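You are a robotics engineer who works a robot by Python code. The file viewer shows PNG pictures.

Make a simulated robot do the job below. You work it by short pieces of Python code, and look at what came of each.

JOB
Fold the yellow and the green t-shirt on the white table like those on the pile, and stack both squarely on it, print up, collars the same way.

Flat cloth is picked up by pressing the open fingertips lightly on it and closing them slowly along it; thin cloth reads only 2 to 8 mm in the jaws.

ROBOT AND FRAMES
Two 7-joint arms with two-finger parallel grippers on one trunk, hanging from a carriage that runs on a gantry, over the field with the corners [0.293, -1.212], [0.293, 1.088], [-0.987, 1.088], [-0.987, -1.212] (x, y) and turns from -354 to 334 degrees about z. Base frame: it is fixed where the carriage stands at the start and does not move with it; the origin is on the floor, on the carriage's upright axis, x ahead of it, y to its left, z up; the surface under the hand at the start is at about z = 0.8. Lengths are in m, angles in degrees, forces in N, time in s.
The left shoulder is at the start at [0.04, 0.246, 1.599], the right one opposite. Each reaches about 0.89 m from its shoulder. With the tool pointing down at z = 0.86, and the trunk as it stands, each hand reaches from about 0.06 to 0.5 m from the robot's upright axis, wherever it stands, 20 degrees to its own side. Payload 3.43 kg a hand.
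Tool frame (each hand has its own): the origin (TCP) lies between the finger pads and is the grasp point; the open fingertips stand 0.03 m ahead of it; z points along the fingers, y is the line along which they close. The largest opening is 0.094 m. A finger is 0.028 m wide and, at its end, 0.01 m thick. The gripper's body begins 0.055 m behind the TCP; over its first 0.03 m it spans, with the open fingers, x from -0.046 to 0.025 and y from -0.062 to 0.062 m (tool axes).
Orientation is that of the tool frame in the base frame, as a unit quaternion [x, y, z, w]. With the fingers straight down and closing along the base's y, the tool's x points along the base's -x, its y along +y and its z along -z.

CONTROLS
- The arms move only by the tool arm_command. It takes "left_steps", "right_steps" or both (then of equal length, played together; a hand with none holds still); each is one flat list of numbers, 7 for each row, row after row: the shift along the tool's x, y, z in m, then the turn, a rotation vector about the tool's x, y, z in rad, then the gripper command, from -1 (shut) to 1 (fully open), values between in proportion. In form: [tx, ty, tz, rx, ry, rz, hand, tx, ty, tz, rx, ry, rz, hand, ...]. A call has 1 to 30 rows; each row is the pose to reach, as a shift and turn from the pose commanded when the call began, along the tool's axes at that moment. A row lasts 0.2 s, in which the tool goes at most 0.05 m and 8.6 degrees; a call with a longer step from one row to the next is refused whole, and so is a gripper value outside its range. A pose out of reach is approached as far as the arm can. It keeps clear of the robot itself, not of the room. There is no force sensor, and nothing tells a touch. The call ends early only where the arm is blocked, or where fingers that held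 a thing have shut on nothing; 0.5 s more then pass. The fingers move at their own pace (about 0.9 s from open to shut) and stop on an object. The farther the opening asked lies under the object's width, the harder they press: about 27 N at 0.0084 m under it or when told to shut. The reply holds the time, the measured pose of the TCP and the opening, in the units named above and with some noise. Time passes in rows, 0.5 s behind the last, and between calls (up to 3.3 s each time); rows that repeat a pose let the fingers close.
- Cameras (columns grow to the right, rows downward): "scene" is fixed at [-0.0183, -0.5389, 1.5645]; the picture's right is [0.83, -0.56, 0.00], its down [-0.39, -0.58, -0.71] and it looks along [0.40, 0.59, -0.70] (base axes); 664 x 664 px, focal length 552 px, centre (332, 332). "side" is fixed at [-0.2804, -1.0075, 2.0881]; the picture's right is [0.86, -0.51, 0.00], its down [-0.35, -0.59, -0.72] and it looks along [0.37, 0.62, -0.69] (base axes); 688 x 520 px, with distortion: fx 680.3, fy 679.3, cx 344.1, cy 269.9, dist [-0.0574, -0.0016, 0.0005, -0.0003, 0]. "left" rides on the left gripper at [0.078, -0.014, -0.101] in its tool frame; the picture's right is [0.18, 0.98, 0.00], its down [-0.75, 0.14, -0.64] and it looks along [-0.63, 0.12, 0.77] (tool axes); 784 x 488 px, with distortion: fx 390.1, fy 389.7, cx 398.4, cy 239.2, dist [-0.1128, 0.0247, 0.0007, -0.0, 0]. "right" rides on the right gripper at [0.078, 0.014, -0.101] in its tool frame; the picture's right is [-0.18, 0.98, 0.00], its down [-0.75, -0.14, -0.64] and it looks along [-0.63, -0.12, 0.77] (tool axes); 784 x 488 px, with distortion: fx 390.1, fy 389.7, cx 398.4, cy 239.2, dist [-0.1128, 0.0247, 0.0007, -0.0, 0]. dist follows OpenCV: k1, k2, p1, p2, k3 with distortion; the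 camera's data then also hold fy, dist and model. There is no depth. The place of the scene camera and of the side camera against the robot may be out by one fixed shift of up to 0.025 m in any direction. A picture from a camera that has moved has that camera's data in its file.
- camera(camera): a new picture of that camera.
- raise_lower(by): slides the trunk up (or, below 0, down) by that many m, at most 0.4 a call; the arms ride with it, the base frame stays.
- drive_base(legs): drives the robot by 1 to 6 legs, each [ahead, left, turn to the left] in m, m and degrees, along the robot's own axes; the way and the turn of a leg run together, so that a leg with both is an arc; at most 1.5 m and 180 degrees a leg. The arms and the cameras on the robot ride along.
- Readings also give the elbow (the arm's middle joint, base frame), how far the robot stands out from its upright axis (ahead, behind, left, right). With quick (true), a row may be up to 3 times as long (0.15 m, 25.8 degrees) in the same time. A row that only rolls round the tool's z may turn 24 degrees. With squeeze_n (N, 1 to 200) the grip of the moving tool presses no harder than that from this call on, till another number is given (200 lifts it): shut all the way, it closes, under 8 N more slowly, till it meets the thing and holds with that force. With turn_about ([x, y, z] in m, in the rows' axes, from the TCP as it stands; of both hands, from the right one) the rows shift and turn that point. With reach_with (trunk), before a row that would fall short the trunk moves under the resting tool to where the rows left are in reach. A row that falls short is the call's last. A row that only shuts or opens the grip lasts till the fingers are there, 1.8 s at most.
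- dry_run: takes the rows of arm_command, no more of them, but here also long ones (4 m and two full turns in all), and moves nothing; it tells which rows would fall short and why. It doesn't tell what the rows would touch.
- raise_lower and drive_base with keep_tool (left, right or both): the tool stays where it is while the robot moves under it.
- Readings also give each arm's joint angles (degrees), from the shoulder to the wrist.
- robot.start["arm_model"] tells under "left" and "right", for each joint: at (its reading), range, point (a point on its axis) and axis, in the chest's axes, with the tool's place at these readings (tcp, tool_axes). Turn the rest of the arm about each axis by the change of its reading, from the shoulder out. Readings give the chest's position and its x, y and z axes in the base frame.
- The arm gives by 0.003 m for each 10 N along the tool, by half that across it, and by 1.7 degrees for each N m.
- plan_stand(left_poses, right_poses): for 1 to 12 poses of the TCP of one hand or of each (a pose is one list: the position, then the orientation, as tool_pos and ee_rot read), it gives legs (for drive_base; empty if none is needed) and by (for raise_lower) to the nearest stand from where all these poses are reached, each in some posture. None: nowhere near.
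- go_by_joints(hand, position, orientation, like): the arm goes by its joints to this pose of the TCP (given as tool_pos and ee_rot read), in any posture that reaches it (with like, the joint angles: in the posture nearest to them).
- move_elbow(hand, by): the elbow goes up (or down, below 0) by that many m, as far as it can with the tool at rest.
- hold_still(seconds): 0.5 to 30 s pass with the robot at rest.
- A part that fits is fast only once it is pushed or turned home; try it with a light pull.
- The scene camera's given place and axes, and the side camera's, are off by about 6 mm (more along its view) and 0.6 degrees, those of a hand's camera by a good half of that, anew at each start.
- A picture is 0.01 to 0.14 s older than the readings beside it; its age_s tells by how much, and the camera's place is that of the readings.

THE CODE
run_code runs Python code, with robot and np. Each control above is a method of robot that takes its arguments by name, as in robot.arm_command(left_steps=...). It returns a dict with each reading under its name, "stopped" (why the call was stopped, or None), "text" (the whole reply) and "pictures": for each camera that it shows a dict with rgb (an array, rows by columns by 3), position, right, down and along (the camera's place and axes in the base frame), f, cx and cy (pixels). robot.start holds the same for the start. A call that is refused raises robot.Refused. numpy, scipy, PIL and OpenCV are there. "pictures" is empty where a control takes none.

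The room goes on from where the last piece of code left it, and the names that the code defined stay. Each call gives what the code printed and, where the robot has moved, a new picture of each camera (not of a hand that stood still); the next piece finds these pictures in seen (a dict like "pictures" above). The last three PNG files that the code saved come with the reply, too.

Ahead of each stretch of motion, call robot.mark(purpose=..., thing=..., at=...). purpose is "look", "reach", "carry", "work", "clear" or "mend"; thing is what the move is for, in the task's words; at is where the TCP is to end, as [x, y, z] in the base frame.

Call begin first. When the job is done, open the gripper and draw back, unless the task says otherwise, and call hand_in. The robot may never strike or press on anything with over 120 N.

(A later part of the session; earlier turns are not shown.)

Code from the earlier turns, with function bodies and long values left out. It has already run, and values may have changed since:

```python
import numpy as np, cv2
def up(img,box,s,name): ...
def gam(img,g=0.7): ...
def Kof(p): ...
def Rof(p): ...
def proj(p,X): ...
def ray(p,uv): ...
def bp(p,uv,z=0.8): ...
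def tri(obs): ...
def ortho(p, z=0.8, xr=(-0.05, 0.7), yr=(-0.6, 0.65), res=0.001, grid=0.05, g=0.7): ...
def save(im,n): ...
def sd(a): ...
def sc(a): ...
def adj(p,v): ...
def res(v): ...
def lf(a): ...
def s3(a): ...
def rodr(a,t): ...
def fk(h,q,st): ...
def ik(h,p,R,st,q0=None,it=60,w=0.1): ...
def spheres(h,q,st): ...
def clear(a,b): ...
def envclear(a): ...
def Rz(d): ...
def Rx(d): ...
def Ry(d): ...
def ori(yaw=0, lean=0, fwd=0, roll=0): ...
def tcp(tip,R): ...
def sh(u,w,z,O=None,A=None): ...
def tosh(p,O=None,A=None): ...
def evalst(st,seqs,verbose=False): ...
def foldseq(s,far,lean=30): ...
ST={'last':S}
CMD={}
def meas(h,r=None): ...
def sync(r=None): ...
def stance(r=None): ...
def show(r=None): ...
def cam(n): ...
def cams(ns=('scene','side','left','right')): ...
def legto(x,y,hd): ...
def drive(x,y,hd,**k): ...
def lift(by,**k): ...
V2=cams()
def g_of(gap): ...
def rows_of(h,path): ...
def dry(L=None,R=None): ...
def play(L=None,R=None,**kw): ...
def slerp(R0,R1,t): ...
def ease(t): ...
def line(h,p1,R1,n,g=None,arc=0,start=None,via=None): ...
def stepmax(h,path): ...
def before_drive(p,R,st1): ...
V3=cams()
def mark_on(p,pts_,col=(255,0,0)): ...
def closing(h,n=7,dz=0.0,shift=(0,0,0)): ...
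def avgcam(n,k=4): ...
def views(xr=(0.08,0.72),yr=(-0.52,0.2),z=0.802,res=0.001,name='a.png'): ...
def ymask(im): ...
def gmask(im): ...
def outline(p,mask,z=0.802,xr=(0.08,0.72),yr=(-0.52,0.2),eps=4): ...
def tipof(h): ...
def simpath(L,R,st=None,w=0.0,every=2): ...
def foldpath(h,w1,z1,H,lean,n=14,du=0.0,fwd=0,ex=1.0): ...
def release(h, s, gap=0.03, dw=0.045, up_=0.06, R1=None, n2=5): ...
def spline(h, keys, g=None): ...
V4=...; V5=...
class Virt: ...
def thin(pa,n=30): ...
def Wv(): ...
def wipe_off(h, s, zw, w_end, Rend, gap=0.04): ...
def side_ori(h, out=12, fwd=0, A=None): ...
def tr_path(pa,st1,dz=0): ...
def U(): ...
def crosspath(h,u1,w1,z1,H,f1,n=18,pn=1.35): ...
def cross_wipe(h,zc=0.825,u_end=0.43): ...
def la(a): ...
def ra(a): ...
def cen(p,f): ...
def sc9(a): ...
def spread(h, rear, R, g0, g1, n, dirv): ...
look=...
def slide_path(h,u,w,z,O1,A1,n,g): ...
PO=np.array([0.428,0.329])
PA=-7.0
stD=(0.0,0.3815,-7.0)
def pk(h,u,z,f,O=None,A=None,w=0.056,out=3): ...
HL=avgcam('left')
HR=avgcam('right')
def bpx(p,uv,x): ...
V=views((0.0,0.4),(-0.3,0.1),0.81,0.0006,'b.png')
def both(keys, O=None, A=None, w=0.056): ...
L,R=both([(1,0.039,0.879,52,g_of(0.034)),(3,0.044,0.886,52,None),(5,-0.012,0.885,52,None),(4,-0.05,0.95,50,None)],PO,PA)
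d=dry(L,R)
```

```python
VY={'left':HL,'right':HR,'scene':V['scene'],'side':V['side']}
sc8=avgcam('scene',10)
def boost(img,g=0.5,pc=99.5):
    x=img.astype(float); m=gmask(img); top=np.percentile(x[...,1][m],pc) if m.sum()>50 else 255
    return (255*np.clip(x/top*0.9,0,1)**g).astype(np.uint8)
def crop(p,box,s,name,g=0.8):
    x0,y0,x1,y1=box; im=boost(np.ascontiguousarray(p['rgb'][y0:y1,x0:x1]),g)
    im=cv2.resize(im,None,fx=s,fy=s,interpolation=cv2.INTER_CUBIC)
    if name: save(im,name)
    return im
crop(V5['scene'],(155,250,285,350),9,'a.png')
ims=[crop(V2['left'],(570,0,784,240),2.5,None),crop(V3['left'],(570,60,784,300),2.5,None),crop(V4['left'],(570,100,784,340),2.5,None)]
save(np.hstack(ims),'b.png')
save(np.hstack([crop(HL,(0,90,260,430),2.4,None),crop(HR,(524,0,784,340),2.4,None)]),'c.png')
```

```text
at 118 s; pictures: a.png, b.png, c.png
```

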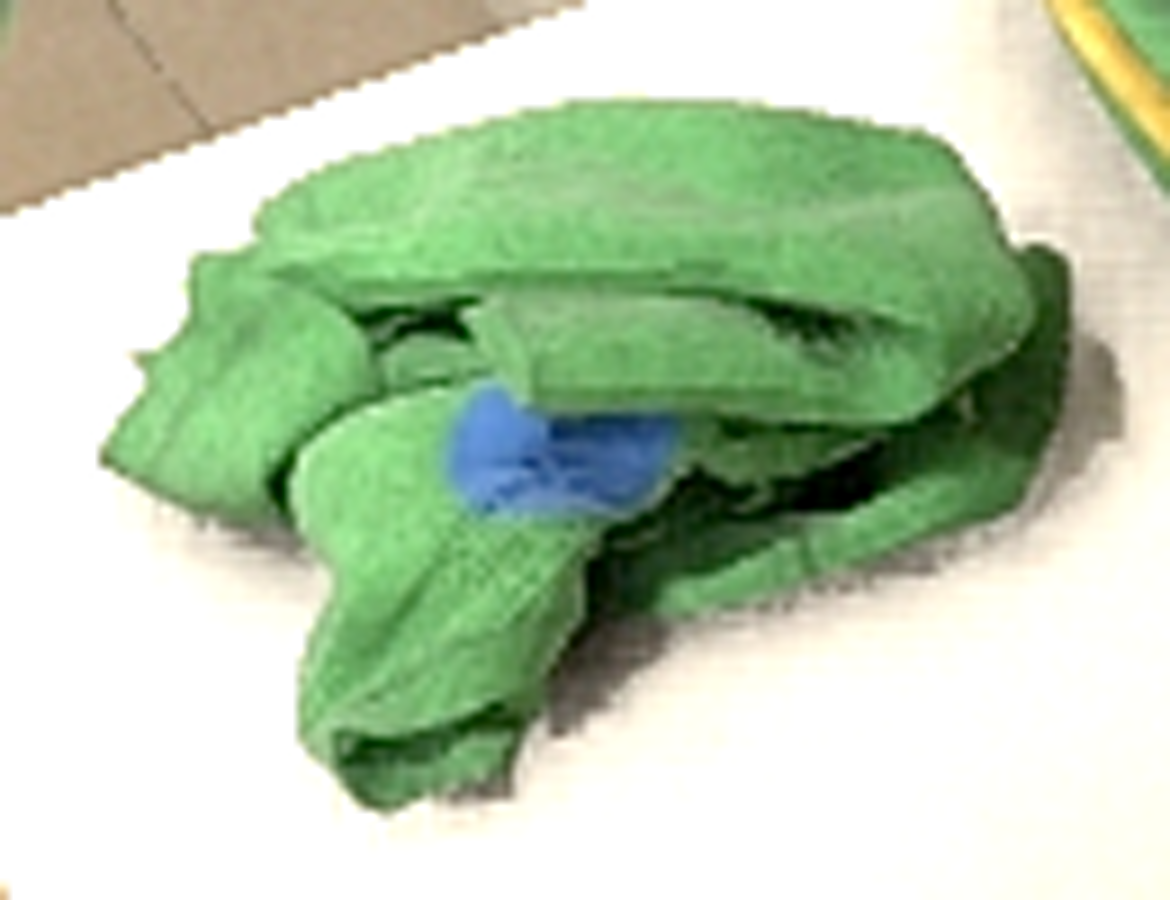

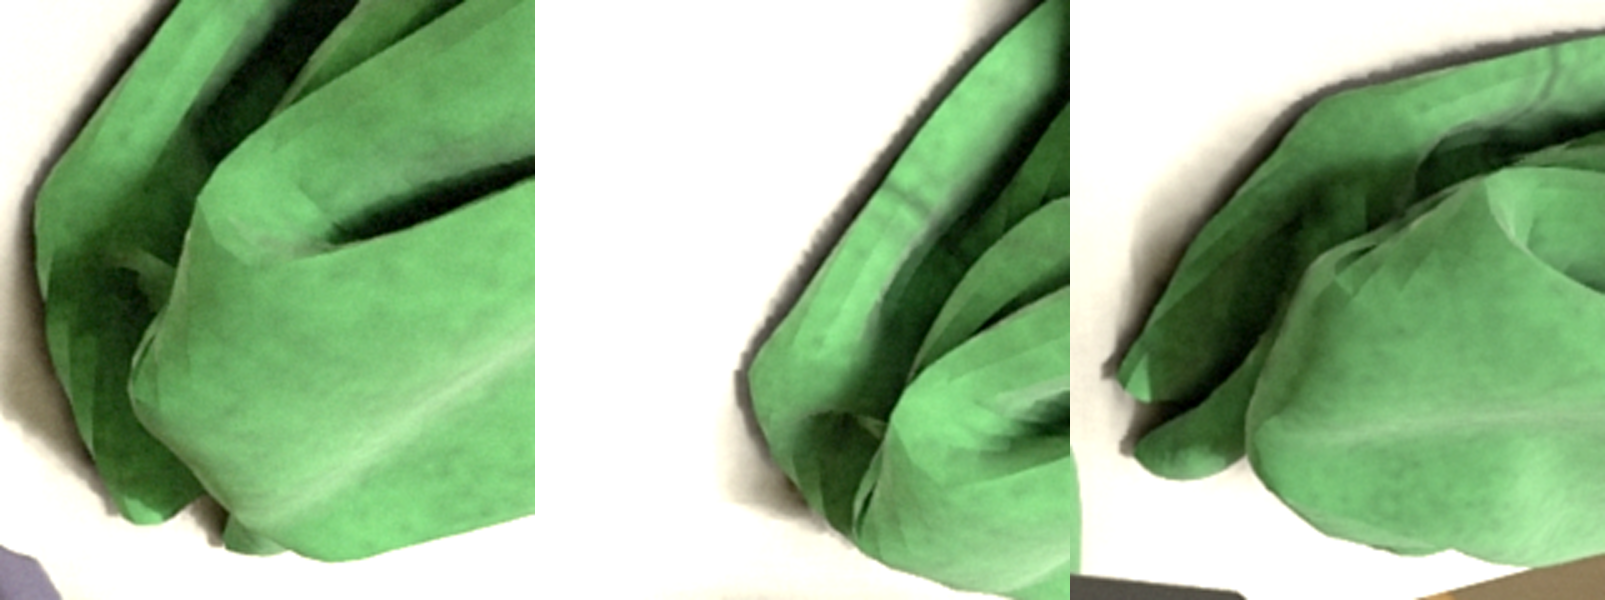

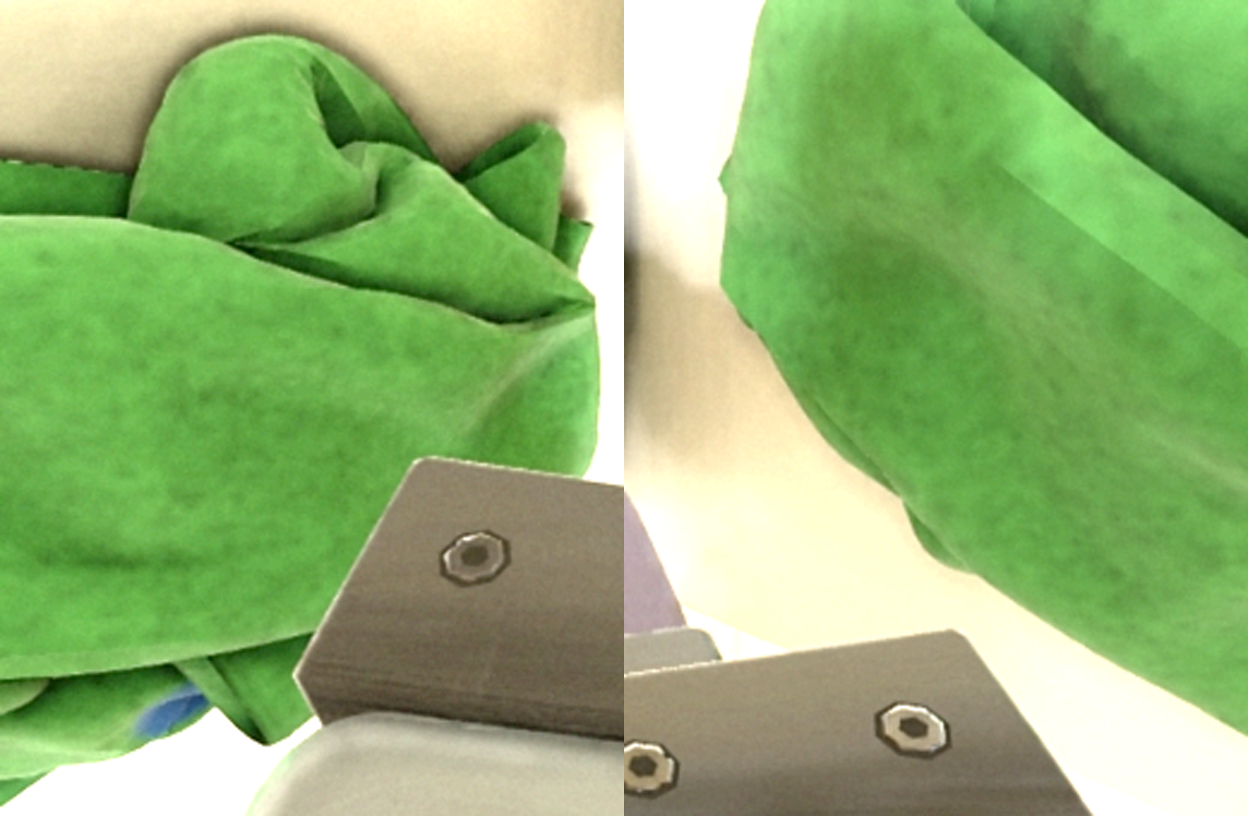

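```python
SC=V5['scene']
def s9(a): return np.array((155+a[0]/9-0.44,250+a[1]/9-0.44))
def l24(a): return np.array((a[0]/2.4-0.3,90+a[1]/2.4-0.3))
print('corner',tri([(SC,s9((528,412))),(HL,l24((268,745)))]))
print('blue',tri([(SC,s9((520,470))),(HL,l24((170,715)))]))
for z in [0.84,0.85,0.86]:
    print(z,'hem end',bp(SC,s9((465,312)),z).round(3),bp(HL,l24((178,665)),z).round(3),'side',bp(SC,s9((900,420)),z).round(3))
save(np.hstack([ortho(p,0.85,(0.14,0.44),(0.17,0.47),0.0006,g=0.5) for p in (sc8,V['side'],HL)]),'a.png')
crop(sc8,(155,250,285,350),9,'b.png')
```

```text
corner (array([0.24307982, 0.24768728, 0.86500266]), [array([ 1.5, -0.5]), array([-5.4,  2.6])])
blue (array([0.23516984, 0.25365649, 0.84634946]), [array([-1.2,  0.3]), array([ 4.3, -2. ])])
0.84 hem end [[0.252 0.316 0.84 ]] [[0.241 0.261 0.84 ]] side [[0.315 0.229 0.84 ]]
0.85 hem end [[0.249 0.304 0.85 ]] [[0.244 0.274 0.85 ]] side [[0.311 0.218 0.85 ]]
0.86 hem end [[0.245 0.292 0.86 ]] [[0.246 0.286 0.86 ]] side [[0.306 0.207 0.86 ]]
at 118 s; pictures: a.png, b.png
```

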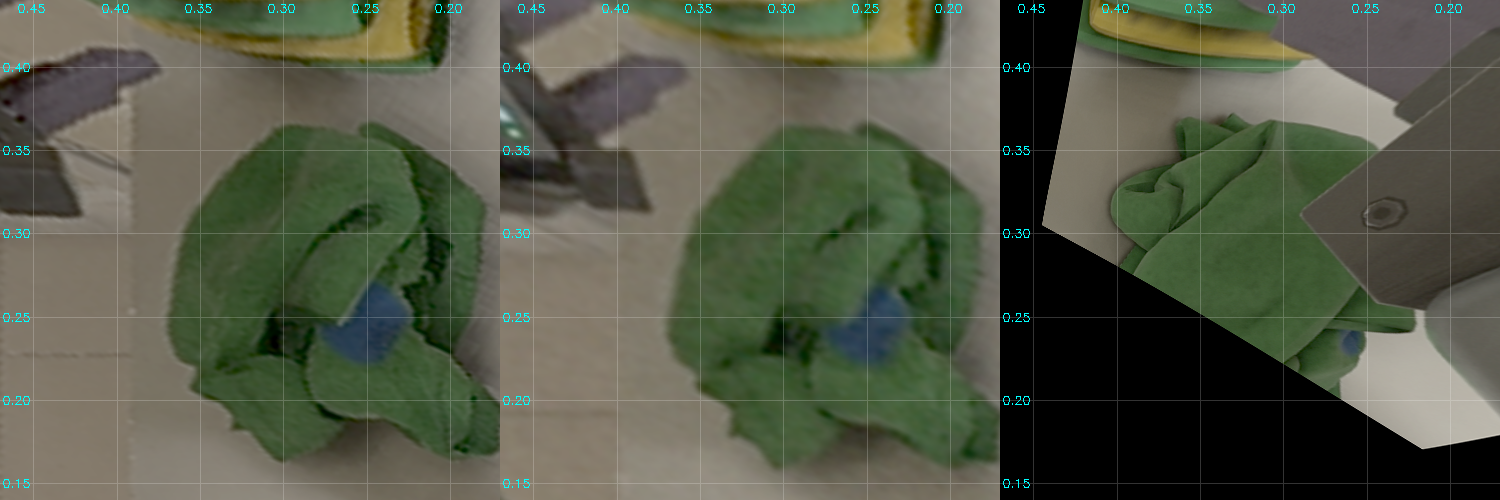

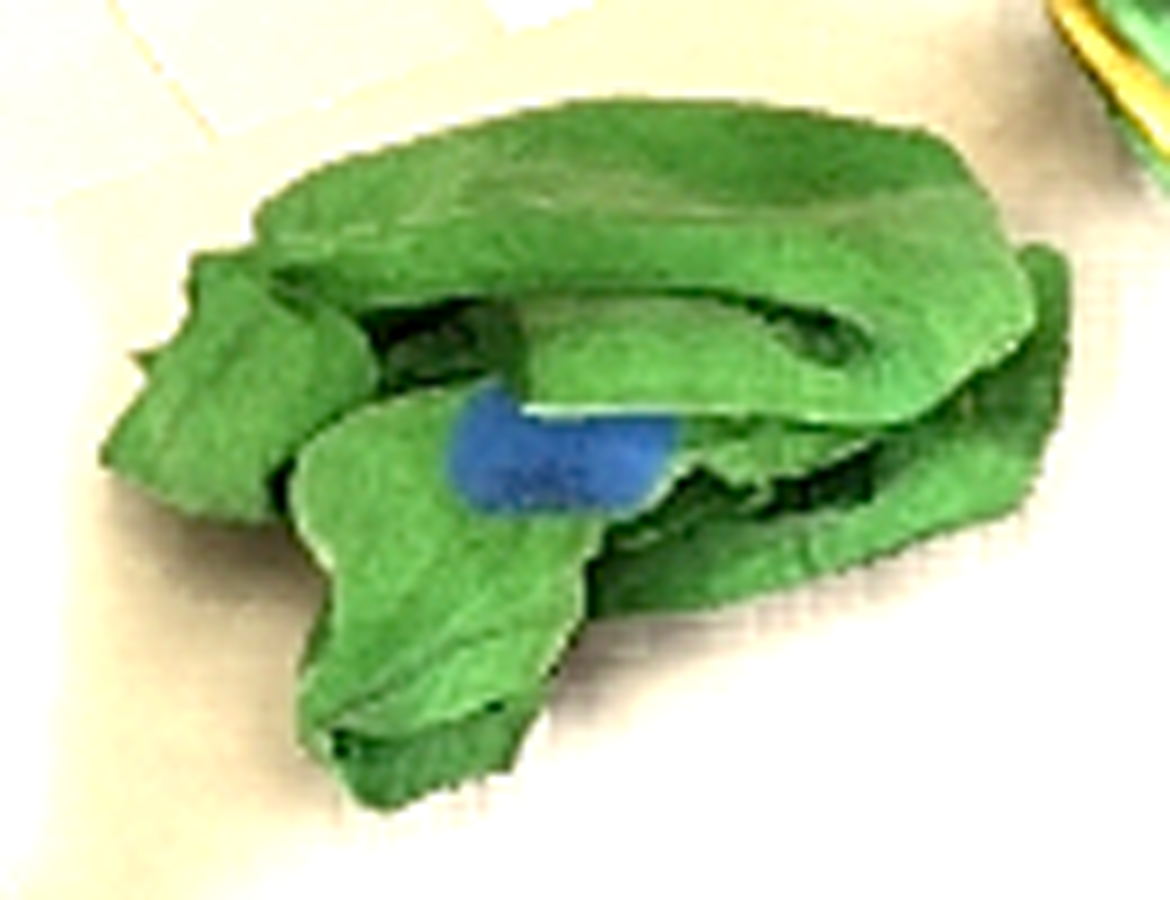

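```python
A0=np.array([0.243,0.25,0.863])
RA=side_ori('right',0,60,52)
preA=A0+[0.012,0.006,0]-RA[:,2]*0.075+[0,0,0.012]
R=spline('right',[(5,(0.30,0.19,0.975),slerp(CMD['right'][1],RA,0.5),g_of(0.034)),(6,preA,RA,None)])
RLk=side_ori('left',-10,15,-7)
L=spline('left',[(11,(0.285,0.385,0.985),RLk,g_of(0.05))])
d=dry(L,R); print(preA,stepmax('left',L),stepmax('right',R),d)
if d.startswith('every'):
    robot.mark(purpose='reach',thing="hem corner of the green t-shirt",at=list(tcp(A0+RA[:,2]*0.025,RA)))
    play(L,R); show(); HL=avgcam('left');HR=avgcam('right')
    crop(HL,(150,0,650,330),2.6,'a.png'); crop(HR,(150,0,650,330),2.6,'b.png')
```

```text
[0.21501161 0.2048172  0.9125    ] (np.float64(0.009), np.float64(3.4)) (np.float64(0.034), np.float64(5.7)) left hand would fall short: row 7, 8, 9, 10, 11 (row 7: the arm would meet the robot's body; short by 0.011 m and 4.0 degrees; the last pose is in reach with the trunk moved by -0.05 m; with reach_with the robot looks for a place from which the rows are in reach)
at 118 s; pictures: scene, side
```

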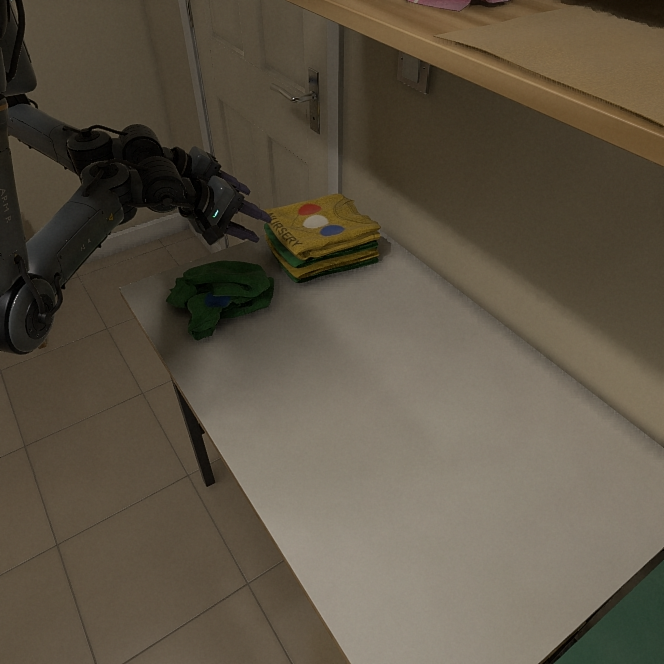

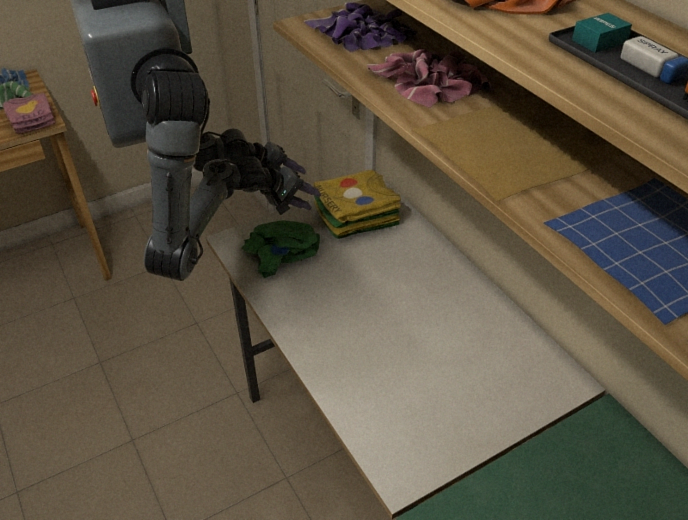

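```python
for tip,o,f in [((0.30,0.42,0.95),0,15),((0.31,0.43,0.95),5,20),((0.32,0.44,0.95),5,25)]:
    L=spline('left',[(11,tip,side_ori('left',o,f,-7),g_of(0.05))]); d=dry(L,R); print(tip,d)
    if d.startswith('every'): break
if d.startswith('every'):
    robot.mark(purpose='reach',thing="hem corner of the green t-shirt",at=list(tcp(A0+RA[:,2]*0.025,RA)))
    play(L,R); show(); HL=avgcam('left');HR=avgcam('right')
    crop(HL,(150,0,650,330),2.6,'a.png'); crop(HR,(150,0,650,330),2.6,'b.png')
```

```text
(0.3, 0.42, 0.95) left hand would fall short: row 9, 10, 11 (row 9: the arm would meet the robot's body; short by 0.005 m and 2.0 degrees; another posture of the arm reaches the last pose; with reach_with the robot looks for a place from which the rows are in reach)
(0.31, 0.43, 0.95) every row is in reach
  >> ["left joints allow a turn about the tool's z of: [200.0, -270.0]", "right joints allow a turn about the tool's z of: [260.0, -100.0]"]
t 120.8 stopped None stance [ 1.000e-03  3.690e-01 -7.308e+00  1.434e+00]
  left tcp [0.2995 0.4326 0.9782] err mm [-0.7 -1.2  0.1] z [ 0.33 -0.13 -0.94] gap 0.0497 q [4.2, 27.9, -72.1, 125.1, 83.4, -84.4, -99.5] elb [0.121, 0.735, 1.123]
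  right tcp [0.1989 0.1836 0.9275] err mm [-0.1 -0.7  0. ] z [ 0.53  0.68 -0.5 ] gap 0.0343 q [-21.4, 62.0, -50.4, 115.5, 3.6, 5.8, -71.1] elb [-0.074, -0.16, 1.259]
at 121 s; pictures: scene, right, left, side, a.png, b.png
```

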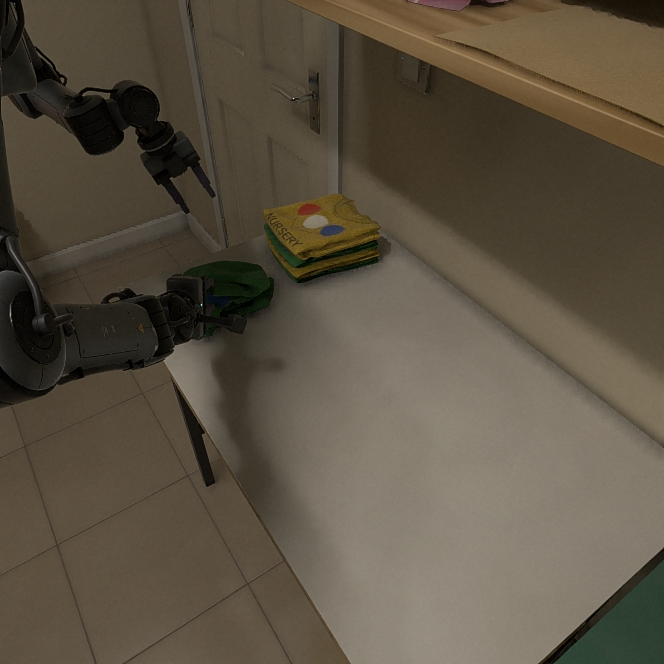

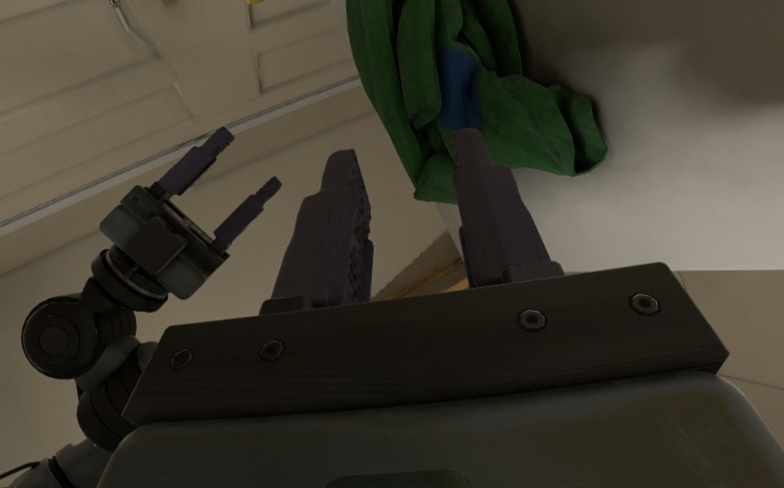

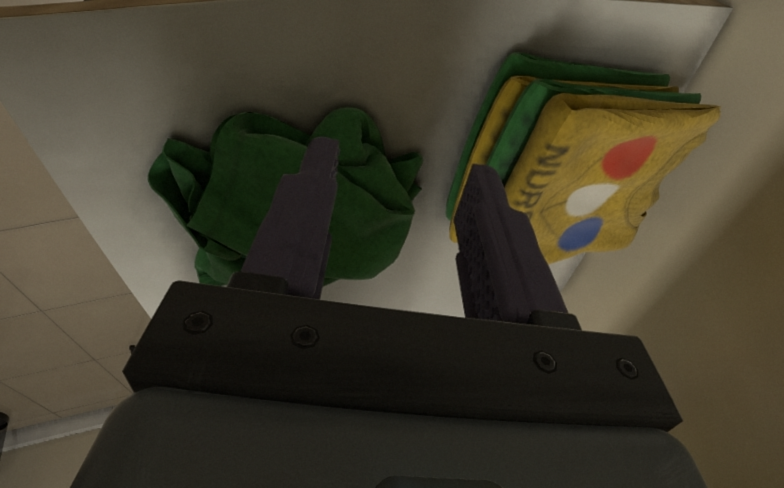

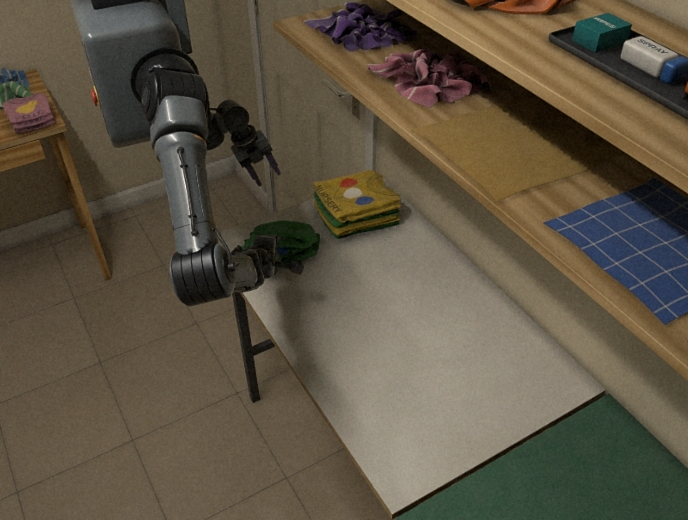

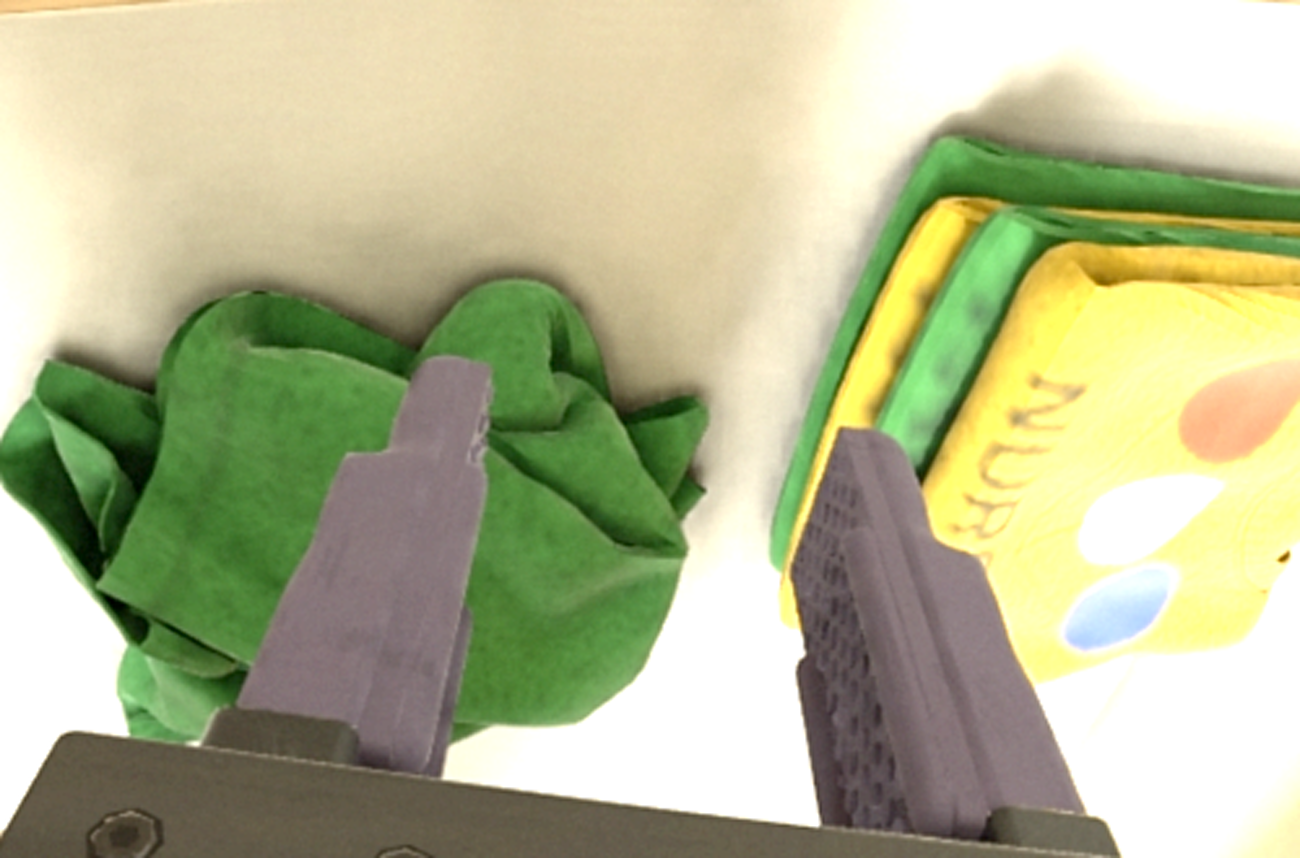

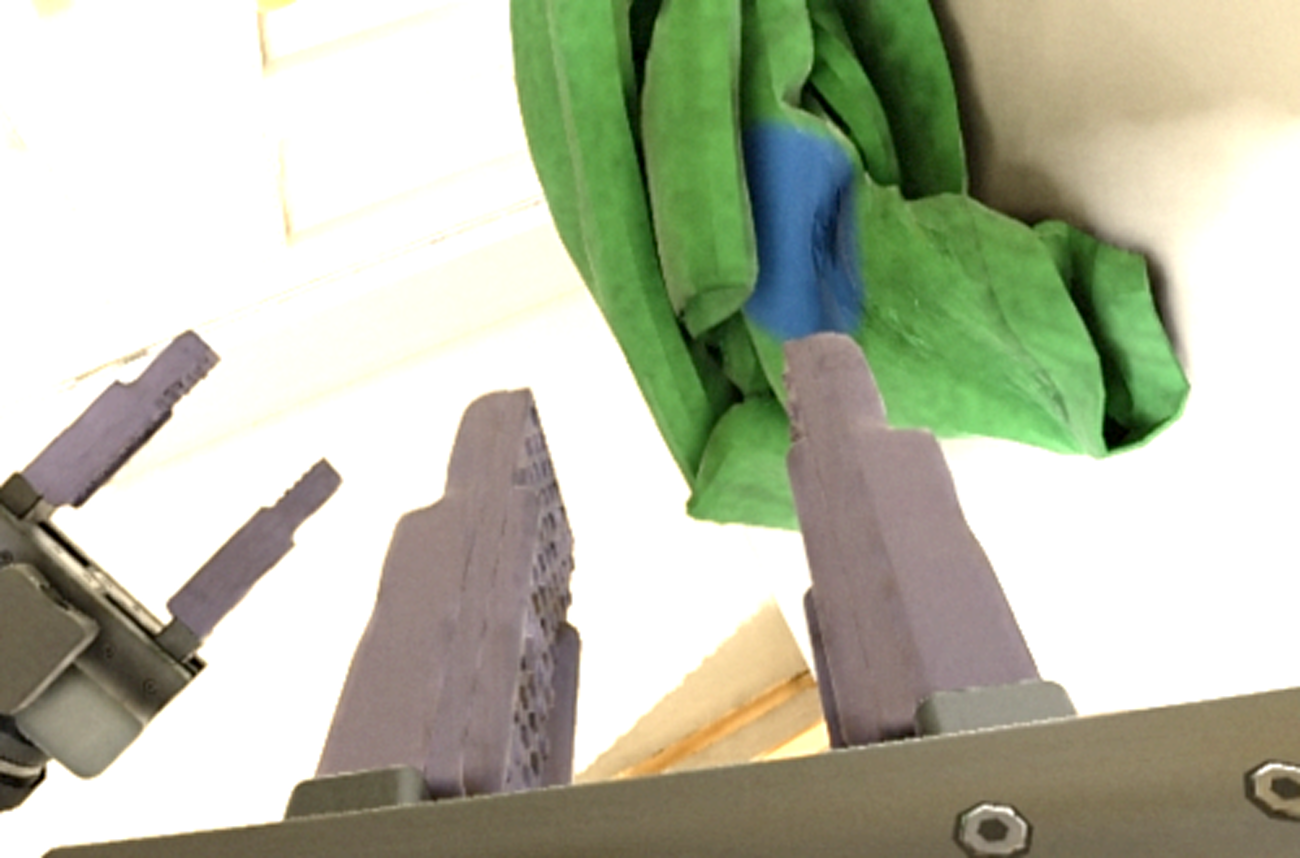

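```python
def r26(a): return np.array((150+a[0]/2.6-0.3,a[1]/2.6-0.3))
print('corner',tri([(SC,s9((525,412))),(HR,r26((755,290)))]))
print('corner',tri([(VY['left'],l24((268,745))),(HR,r26((755,290)))]))
print('hem in',tri([(SC,s9((465,312))),(HR,r26((690,335)))]))
print('blue',tri([(SC,s9((560,470))),(HR,r26((800,230)))]))
for z in [0.84,0.85,0.86]: print(z,'side edge',bp(HR,[r26((748,200)),r26((740,0))],z).round(3).tolist(),bp(SC,[s9((680,412)),s9((850,425))],z).round(3).tolist())
crop(HR,(370,0,510,150),8,'a.png')
```

```text
corner (array([0.24736975, 0.2718946 , 0.84466261]), [array([ 0.1, -0.1]), array([0.3, 0.4])])
corner (array([0.24315465, 0.24197029, 0.86174884]), [array([-3.2,  1.8]), array([-1.5, -3.5])])
hem in (array([0.24990172, 0.3059319 , 0.84836009]), [array([ 0.3, -0.2]), array([0.6, 0.7])])
blue (array([0.25434338, 0.27103166, 0.82657486]), [array([ 1.1, -0.6]), array([2.4, 3.2])])
0.84 side edge [[0.266, 0.265, 0.84], [0.295, 0.233, 0.84]] [[0.277, 0.258, 0.84], [0.305, 0.234, 0.84]]
0.85 side edge [[0.261, 0.249, 0.85], [0.288, 0.22, 0.85]] [[0.273, 0.247, 0.85], [0.301, 0.223, 0.85]]
0.86 side edge [[0.256, 0.232, 0.86], [0.28, 0.206, 0.86]] [[0.269, 0.236, 0.86], [0.296, 0.212, 0.86]]
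at 121 s; pictures: a.png
```

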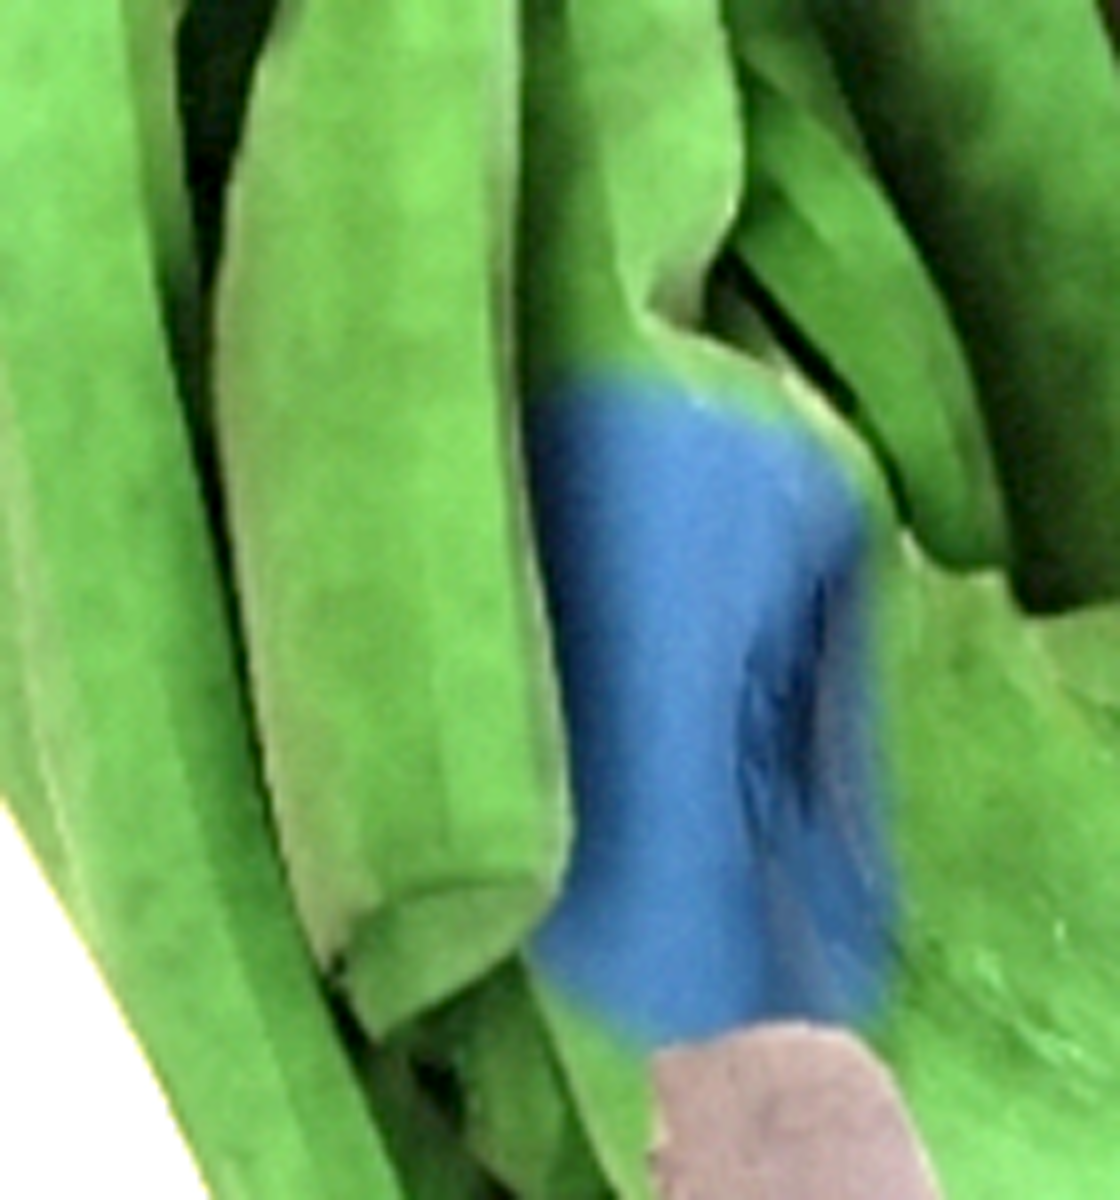

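```python
HR0=HR
A0=np.array([0.243,0.245,0.861]); sdir=np.array([0.72,-0.70,0])
RA=side_ori('right',0,72,50)
G0=A0+sdir*0.014
R=spline('right',[(5,G0-RA[:,2]*0.022+[0,0,0.008],RA,g_of(0.03))])
d=dry(None,R); print(d)
if d.startswith('every'):
    play(None,R); show(); HR=avgcam('right')
    im=crop(HR,(290,0,530,240),5,None)
    for z in [0.845,0.853,0.861]:
        u=proj(HR,bp(HR0,r26((755,290)),z))[0]; cv2.circle(im,(int((u[0]-290+.5)*5),int((u[1]+.5)*5)),6,(255,0,0),2)
    save(im,'a.png')
```

```text
every row is in reach
  >> ["right joints allow a turn about the tool's z of: [290.0, -110.0]"]
t 122.2 stopped None stance [ 1.000e-03  3.690e-01 -7.308e+00  1.434e+00]
  left tcp [0.2995 0.4326 0.9782] err mm [-0.7 -1.2  0.1] z [ 0.33 -0.13 -0.94] gap 0.0497 q [4.6, 28.1, -72.5, 125.1, 83.4, -84.6, -99.1] elb [0.123, 0.736, 1.123]
  right tcp [0.2214 0.1966 0.8849] err mm [ 0.1 -0.7 -0.2] z [ 0.61  0.73 -0.31] gap 0.0304 q [-17.8, 50.4, -51.8, 98.7, 4.7, 23.3, -73.9] elb [-0.075, -0.117, 1.205]
at 122 s; pictures: scene, right, side, a.png
```

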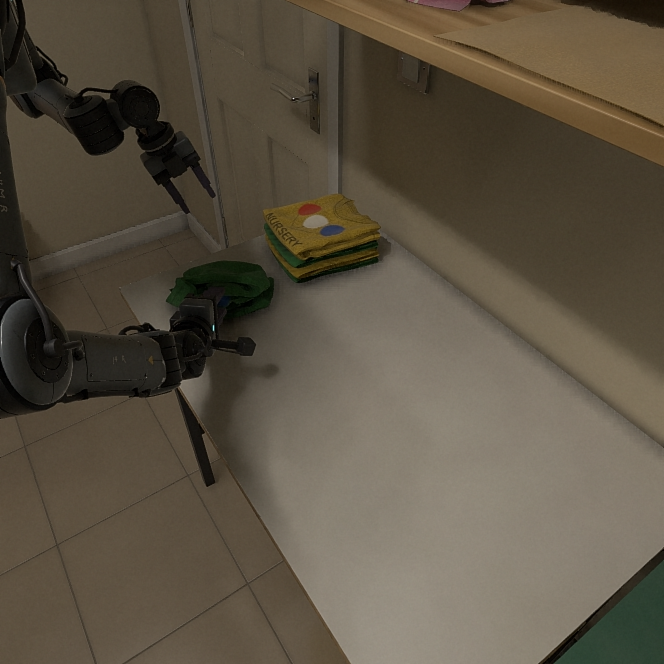

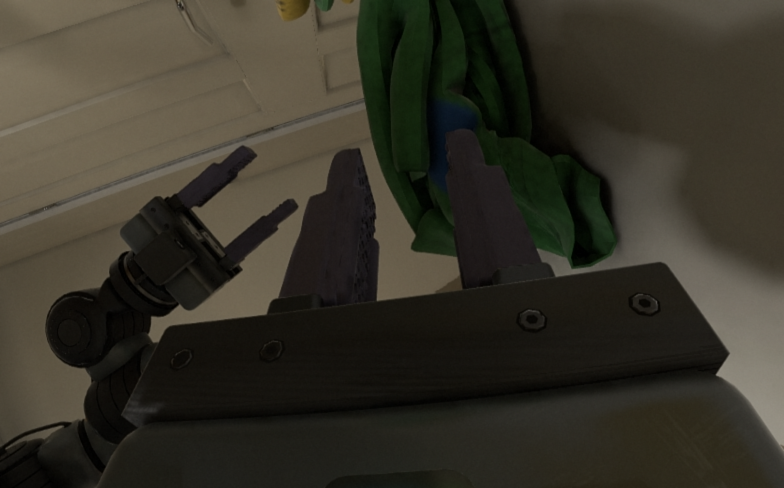

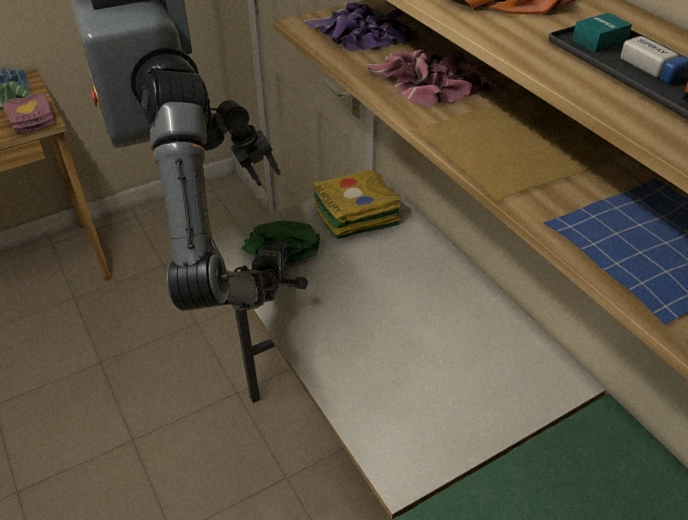

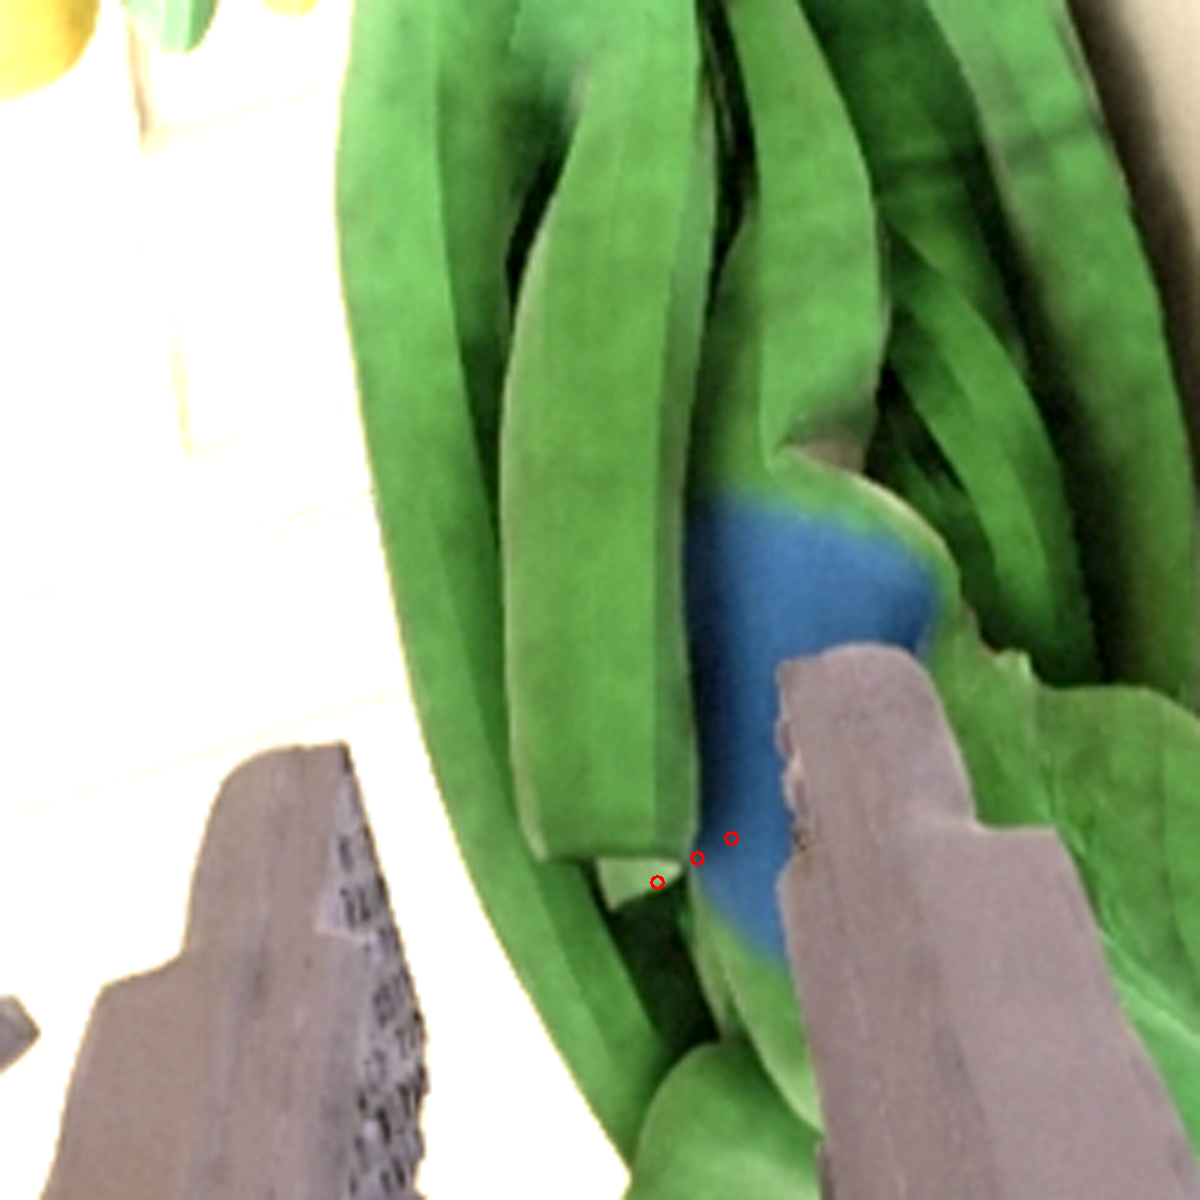

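```python
A0=bp(HR0,r26((755,290)),0.854)[0]; print(A0)
G0=A0+sdir*0.012+[0,0,0.007]
with Virt() as v:
    v.add(None,spline('right',[(3,G0-RA[:,2]*0.012,RA,g_of(0.032)),(3,G0+RA[:,2]*0.021,RA,None)]))
    v.add(None,closing('right',n=4,shift=(0,0,0.004)))
R=v.P['right']; d=dry(None,R); print(d)
if d.startswith('every'):
    play(None,R); show(); HR=avgcam('right'); crop(HR,(290,0,530,240),5,'a.png')
```

```text
[0.24417849 0.25578265 0.854     ]
every row is in reach
  >> ["right joints allow a turn about the tool's z of: [290.0, -110.0]"]
t 130.0 stopped None stance [ 1.000e-03  3.690e-01 -7.308e+00  1.434e+00]
  left tcp [0.2996 0.4326 0.9782] err mm [-0.6 -1.2  0.1] z [ 0.33 -0.13 -0.94] gap 0.0497 q [4.6, 28.1, -72.5, 125.1, 83.4, -84.6, -99.1] elb [0.123, 0.736, 1.123]
  right tcp [0.2474 0.2404 0.8673] err mm [ 0.1 -0.4 -0.5] z [ 0.61  0.73 -0.31] gap 0.008 q [-13.0, 42.9, -54.0, 94.1, 2.5, 20.0, -76.0] elb [-0.059, -0.085, 1.171]
at 130 s; pictures: scene, right, side, a.png
```

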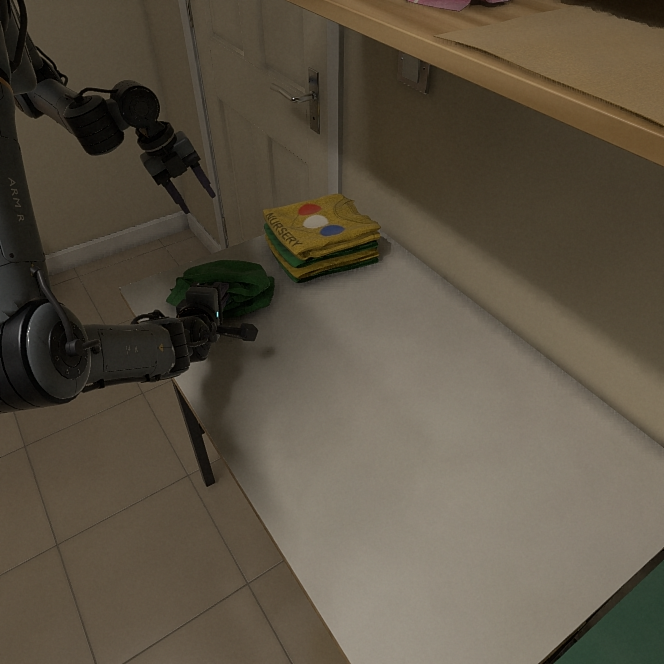

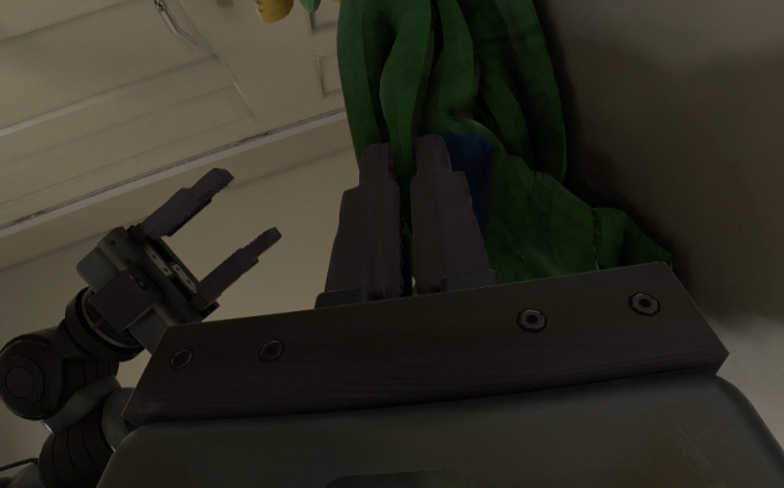

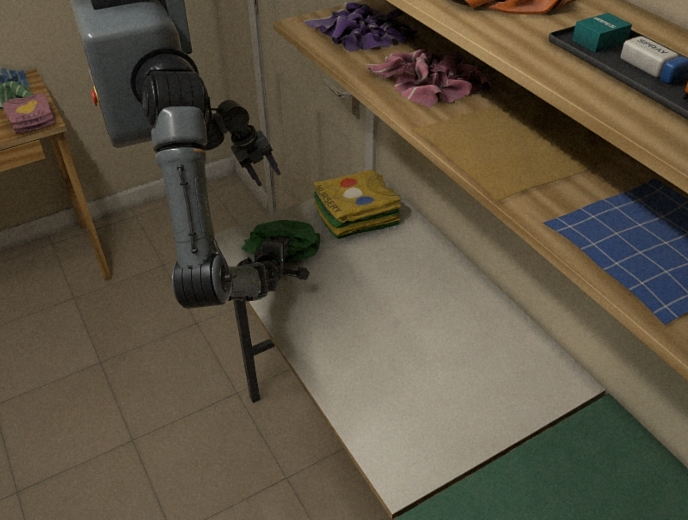

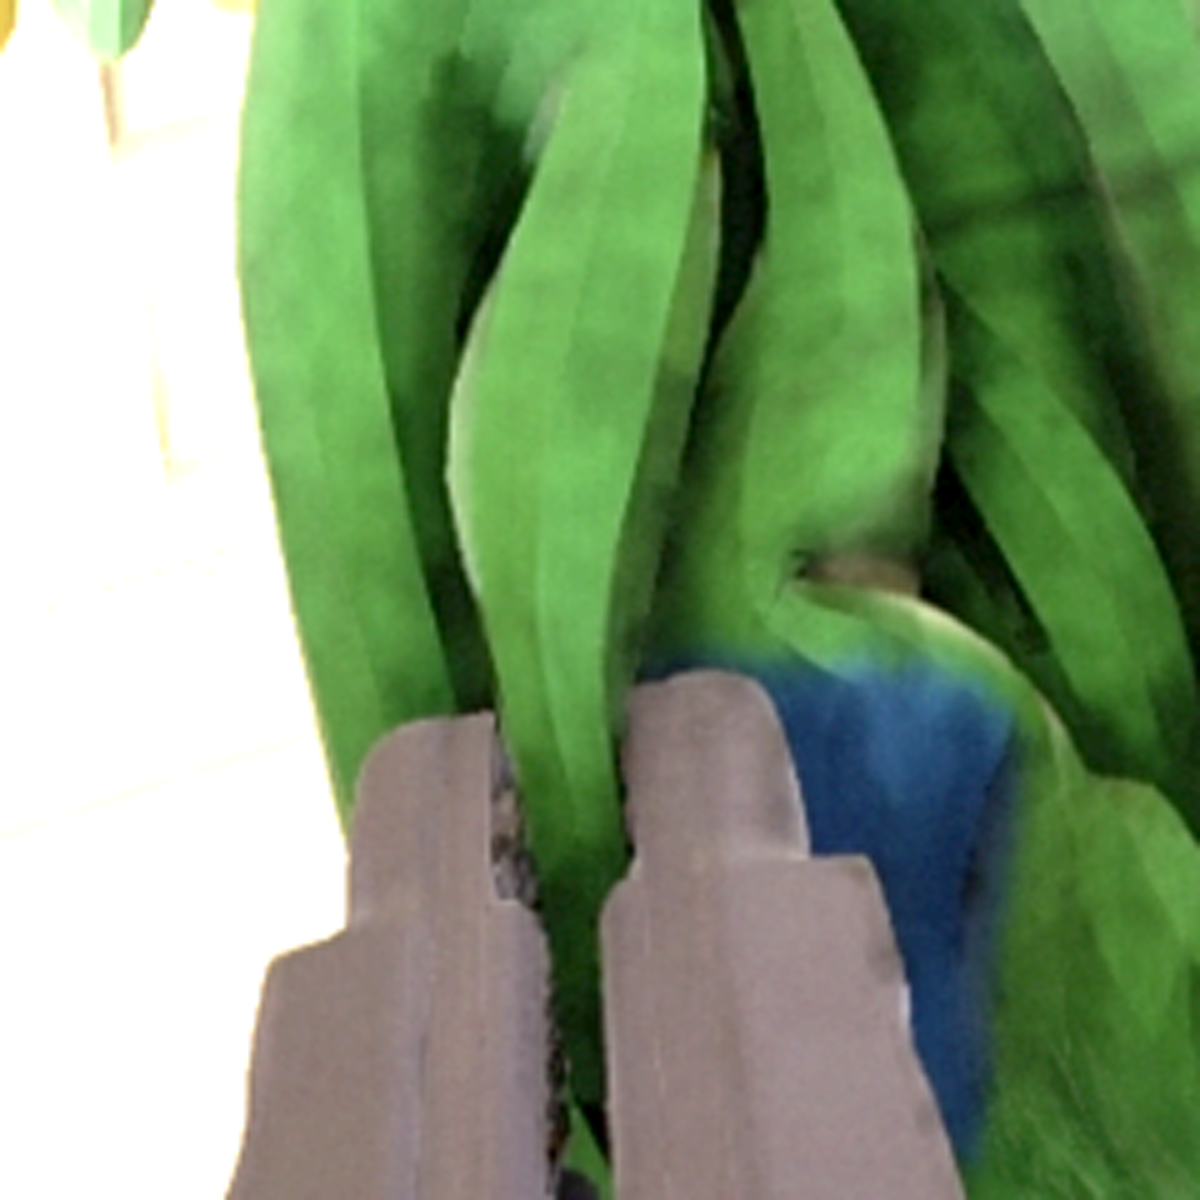

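```python
robot.mark(purpose='work',thing="lift the green t-shirt by its hem corner so that it hangs",at=[0.18,0.1,1.39])
r=drive(-0.24,0.25,0,keep_tool='right'); show(); print(r['text'].split('\n')[-1])
if stance()[0]<-0.15:
    r=lift(0.185); show()
```

```text
t 136.1 stopped None stance [-0.239  0.248 -0.08   1.434]
  left tcp [0.0493 0.3489 0.9784] err mm [0. 0. 0.] z [ 0.34 -0.08 -0.94] gap 0.0497 q [4.4, 28.0, -72.2, 125.1, 83.4, -84.5, -99.4] elb [-0.166, 0.627, 1.123]
  right tcp [0.2485 0.2373 0.8676] err mm [0. 0. 0.] z [ 0.61  0.73 -0.31] gap 0.008 q [12.9, 19.9, -52.3, 68.2, -5.8, 12.1, -69.7] elb [-0.108, -0.091, 1.12]
chest axes: [[1.0, -0.0014, 0.0002], [0.0014, 1.0, 0.0001], [-0.0002, -0.0001, 1.0]]
t 138.9 stopped None stance [-0.24   0.248 -0.08   1.62 ]
  left tcp [0.0487 0.349  1.1633] err mm [0. 0. 0.] z [ 0.34 -0.08 -0.94] gap 0.0497 q [4.0, 27.9, -71.8, 125.1, 83.1, -84.4, -99.5] elb [-0.167, 0.626, 1.3081]
  right tcp [0.248  0.2372 1.0521] err mm [0. 0. 0.] z [ 0.61  0.73 -0.31] gap 0.008 q [13.0, 19.9, -52.3, 68.1, -5.8, 12.2, -69.7] elb [-0.108, -0.091, 1.305]
at 139 s; pictures: scene, right, left, side
```

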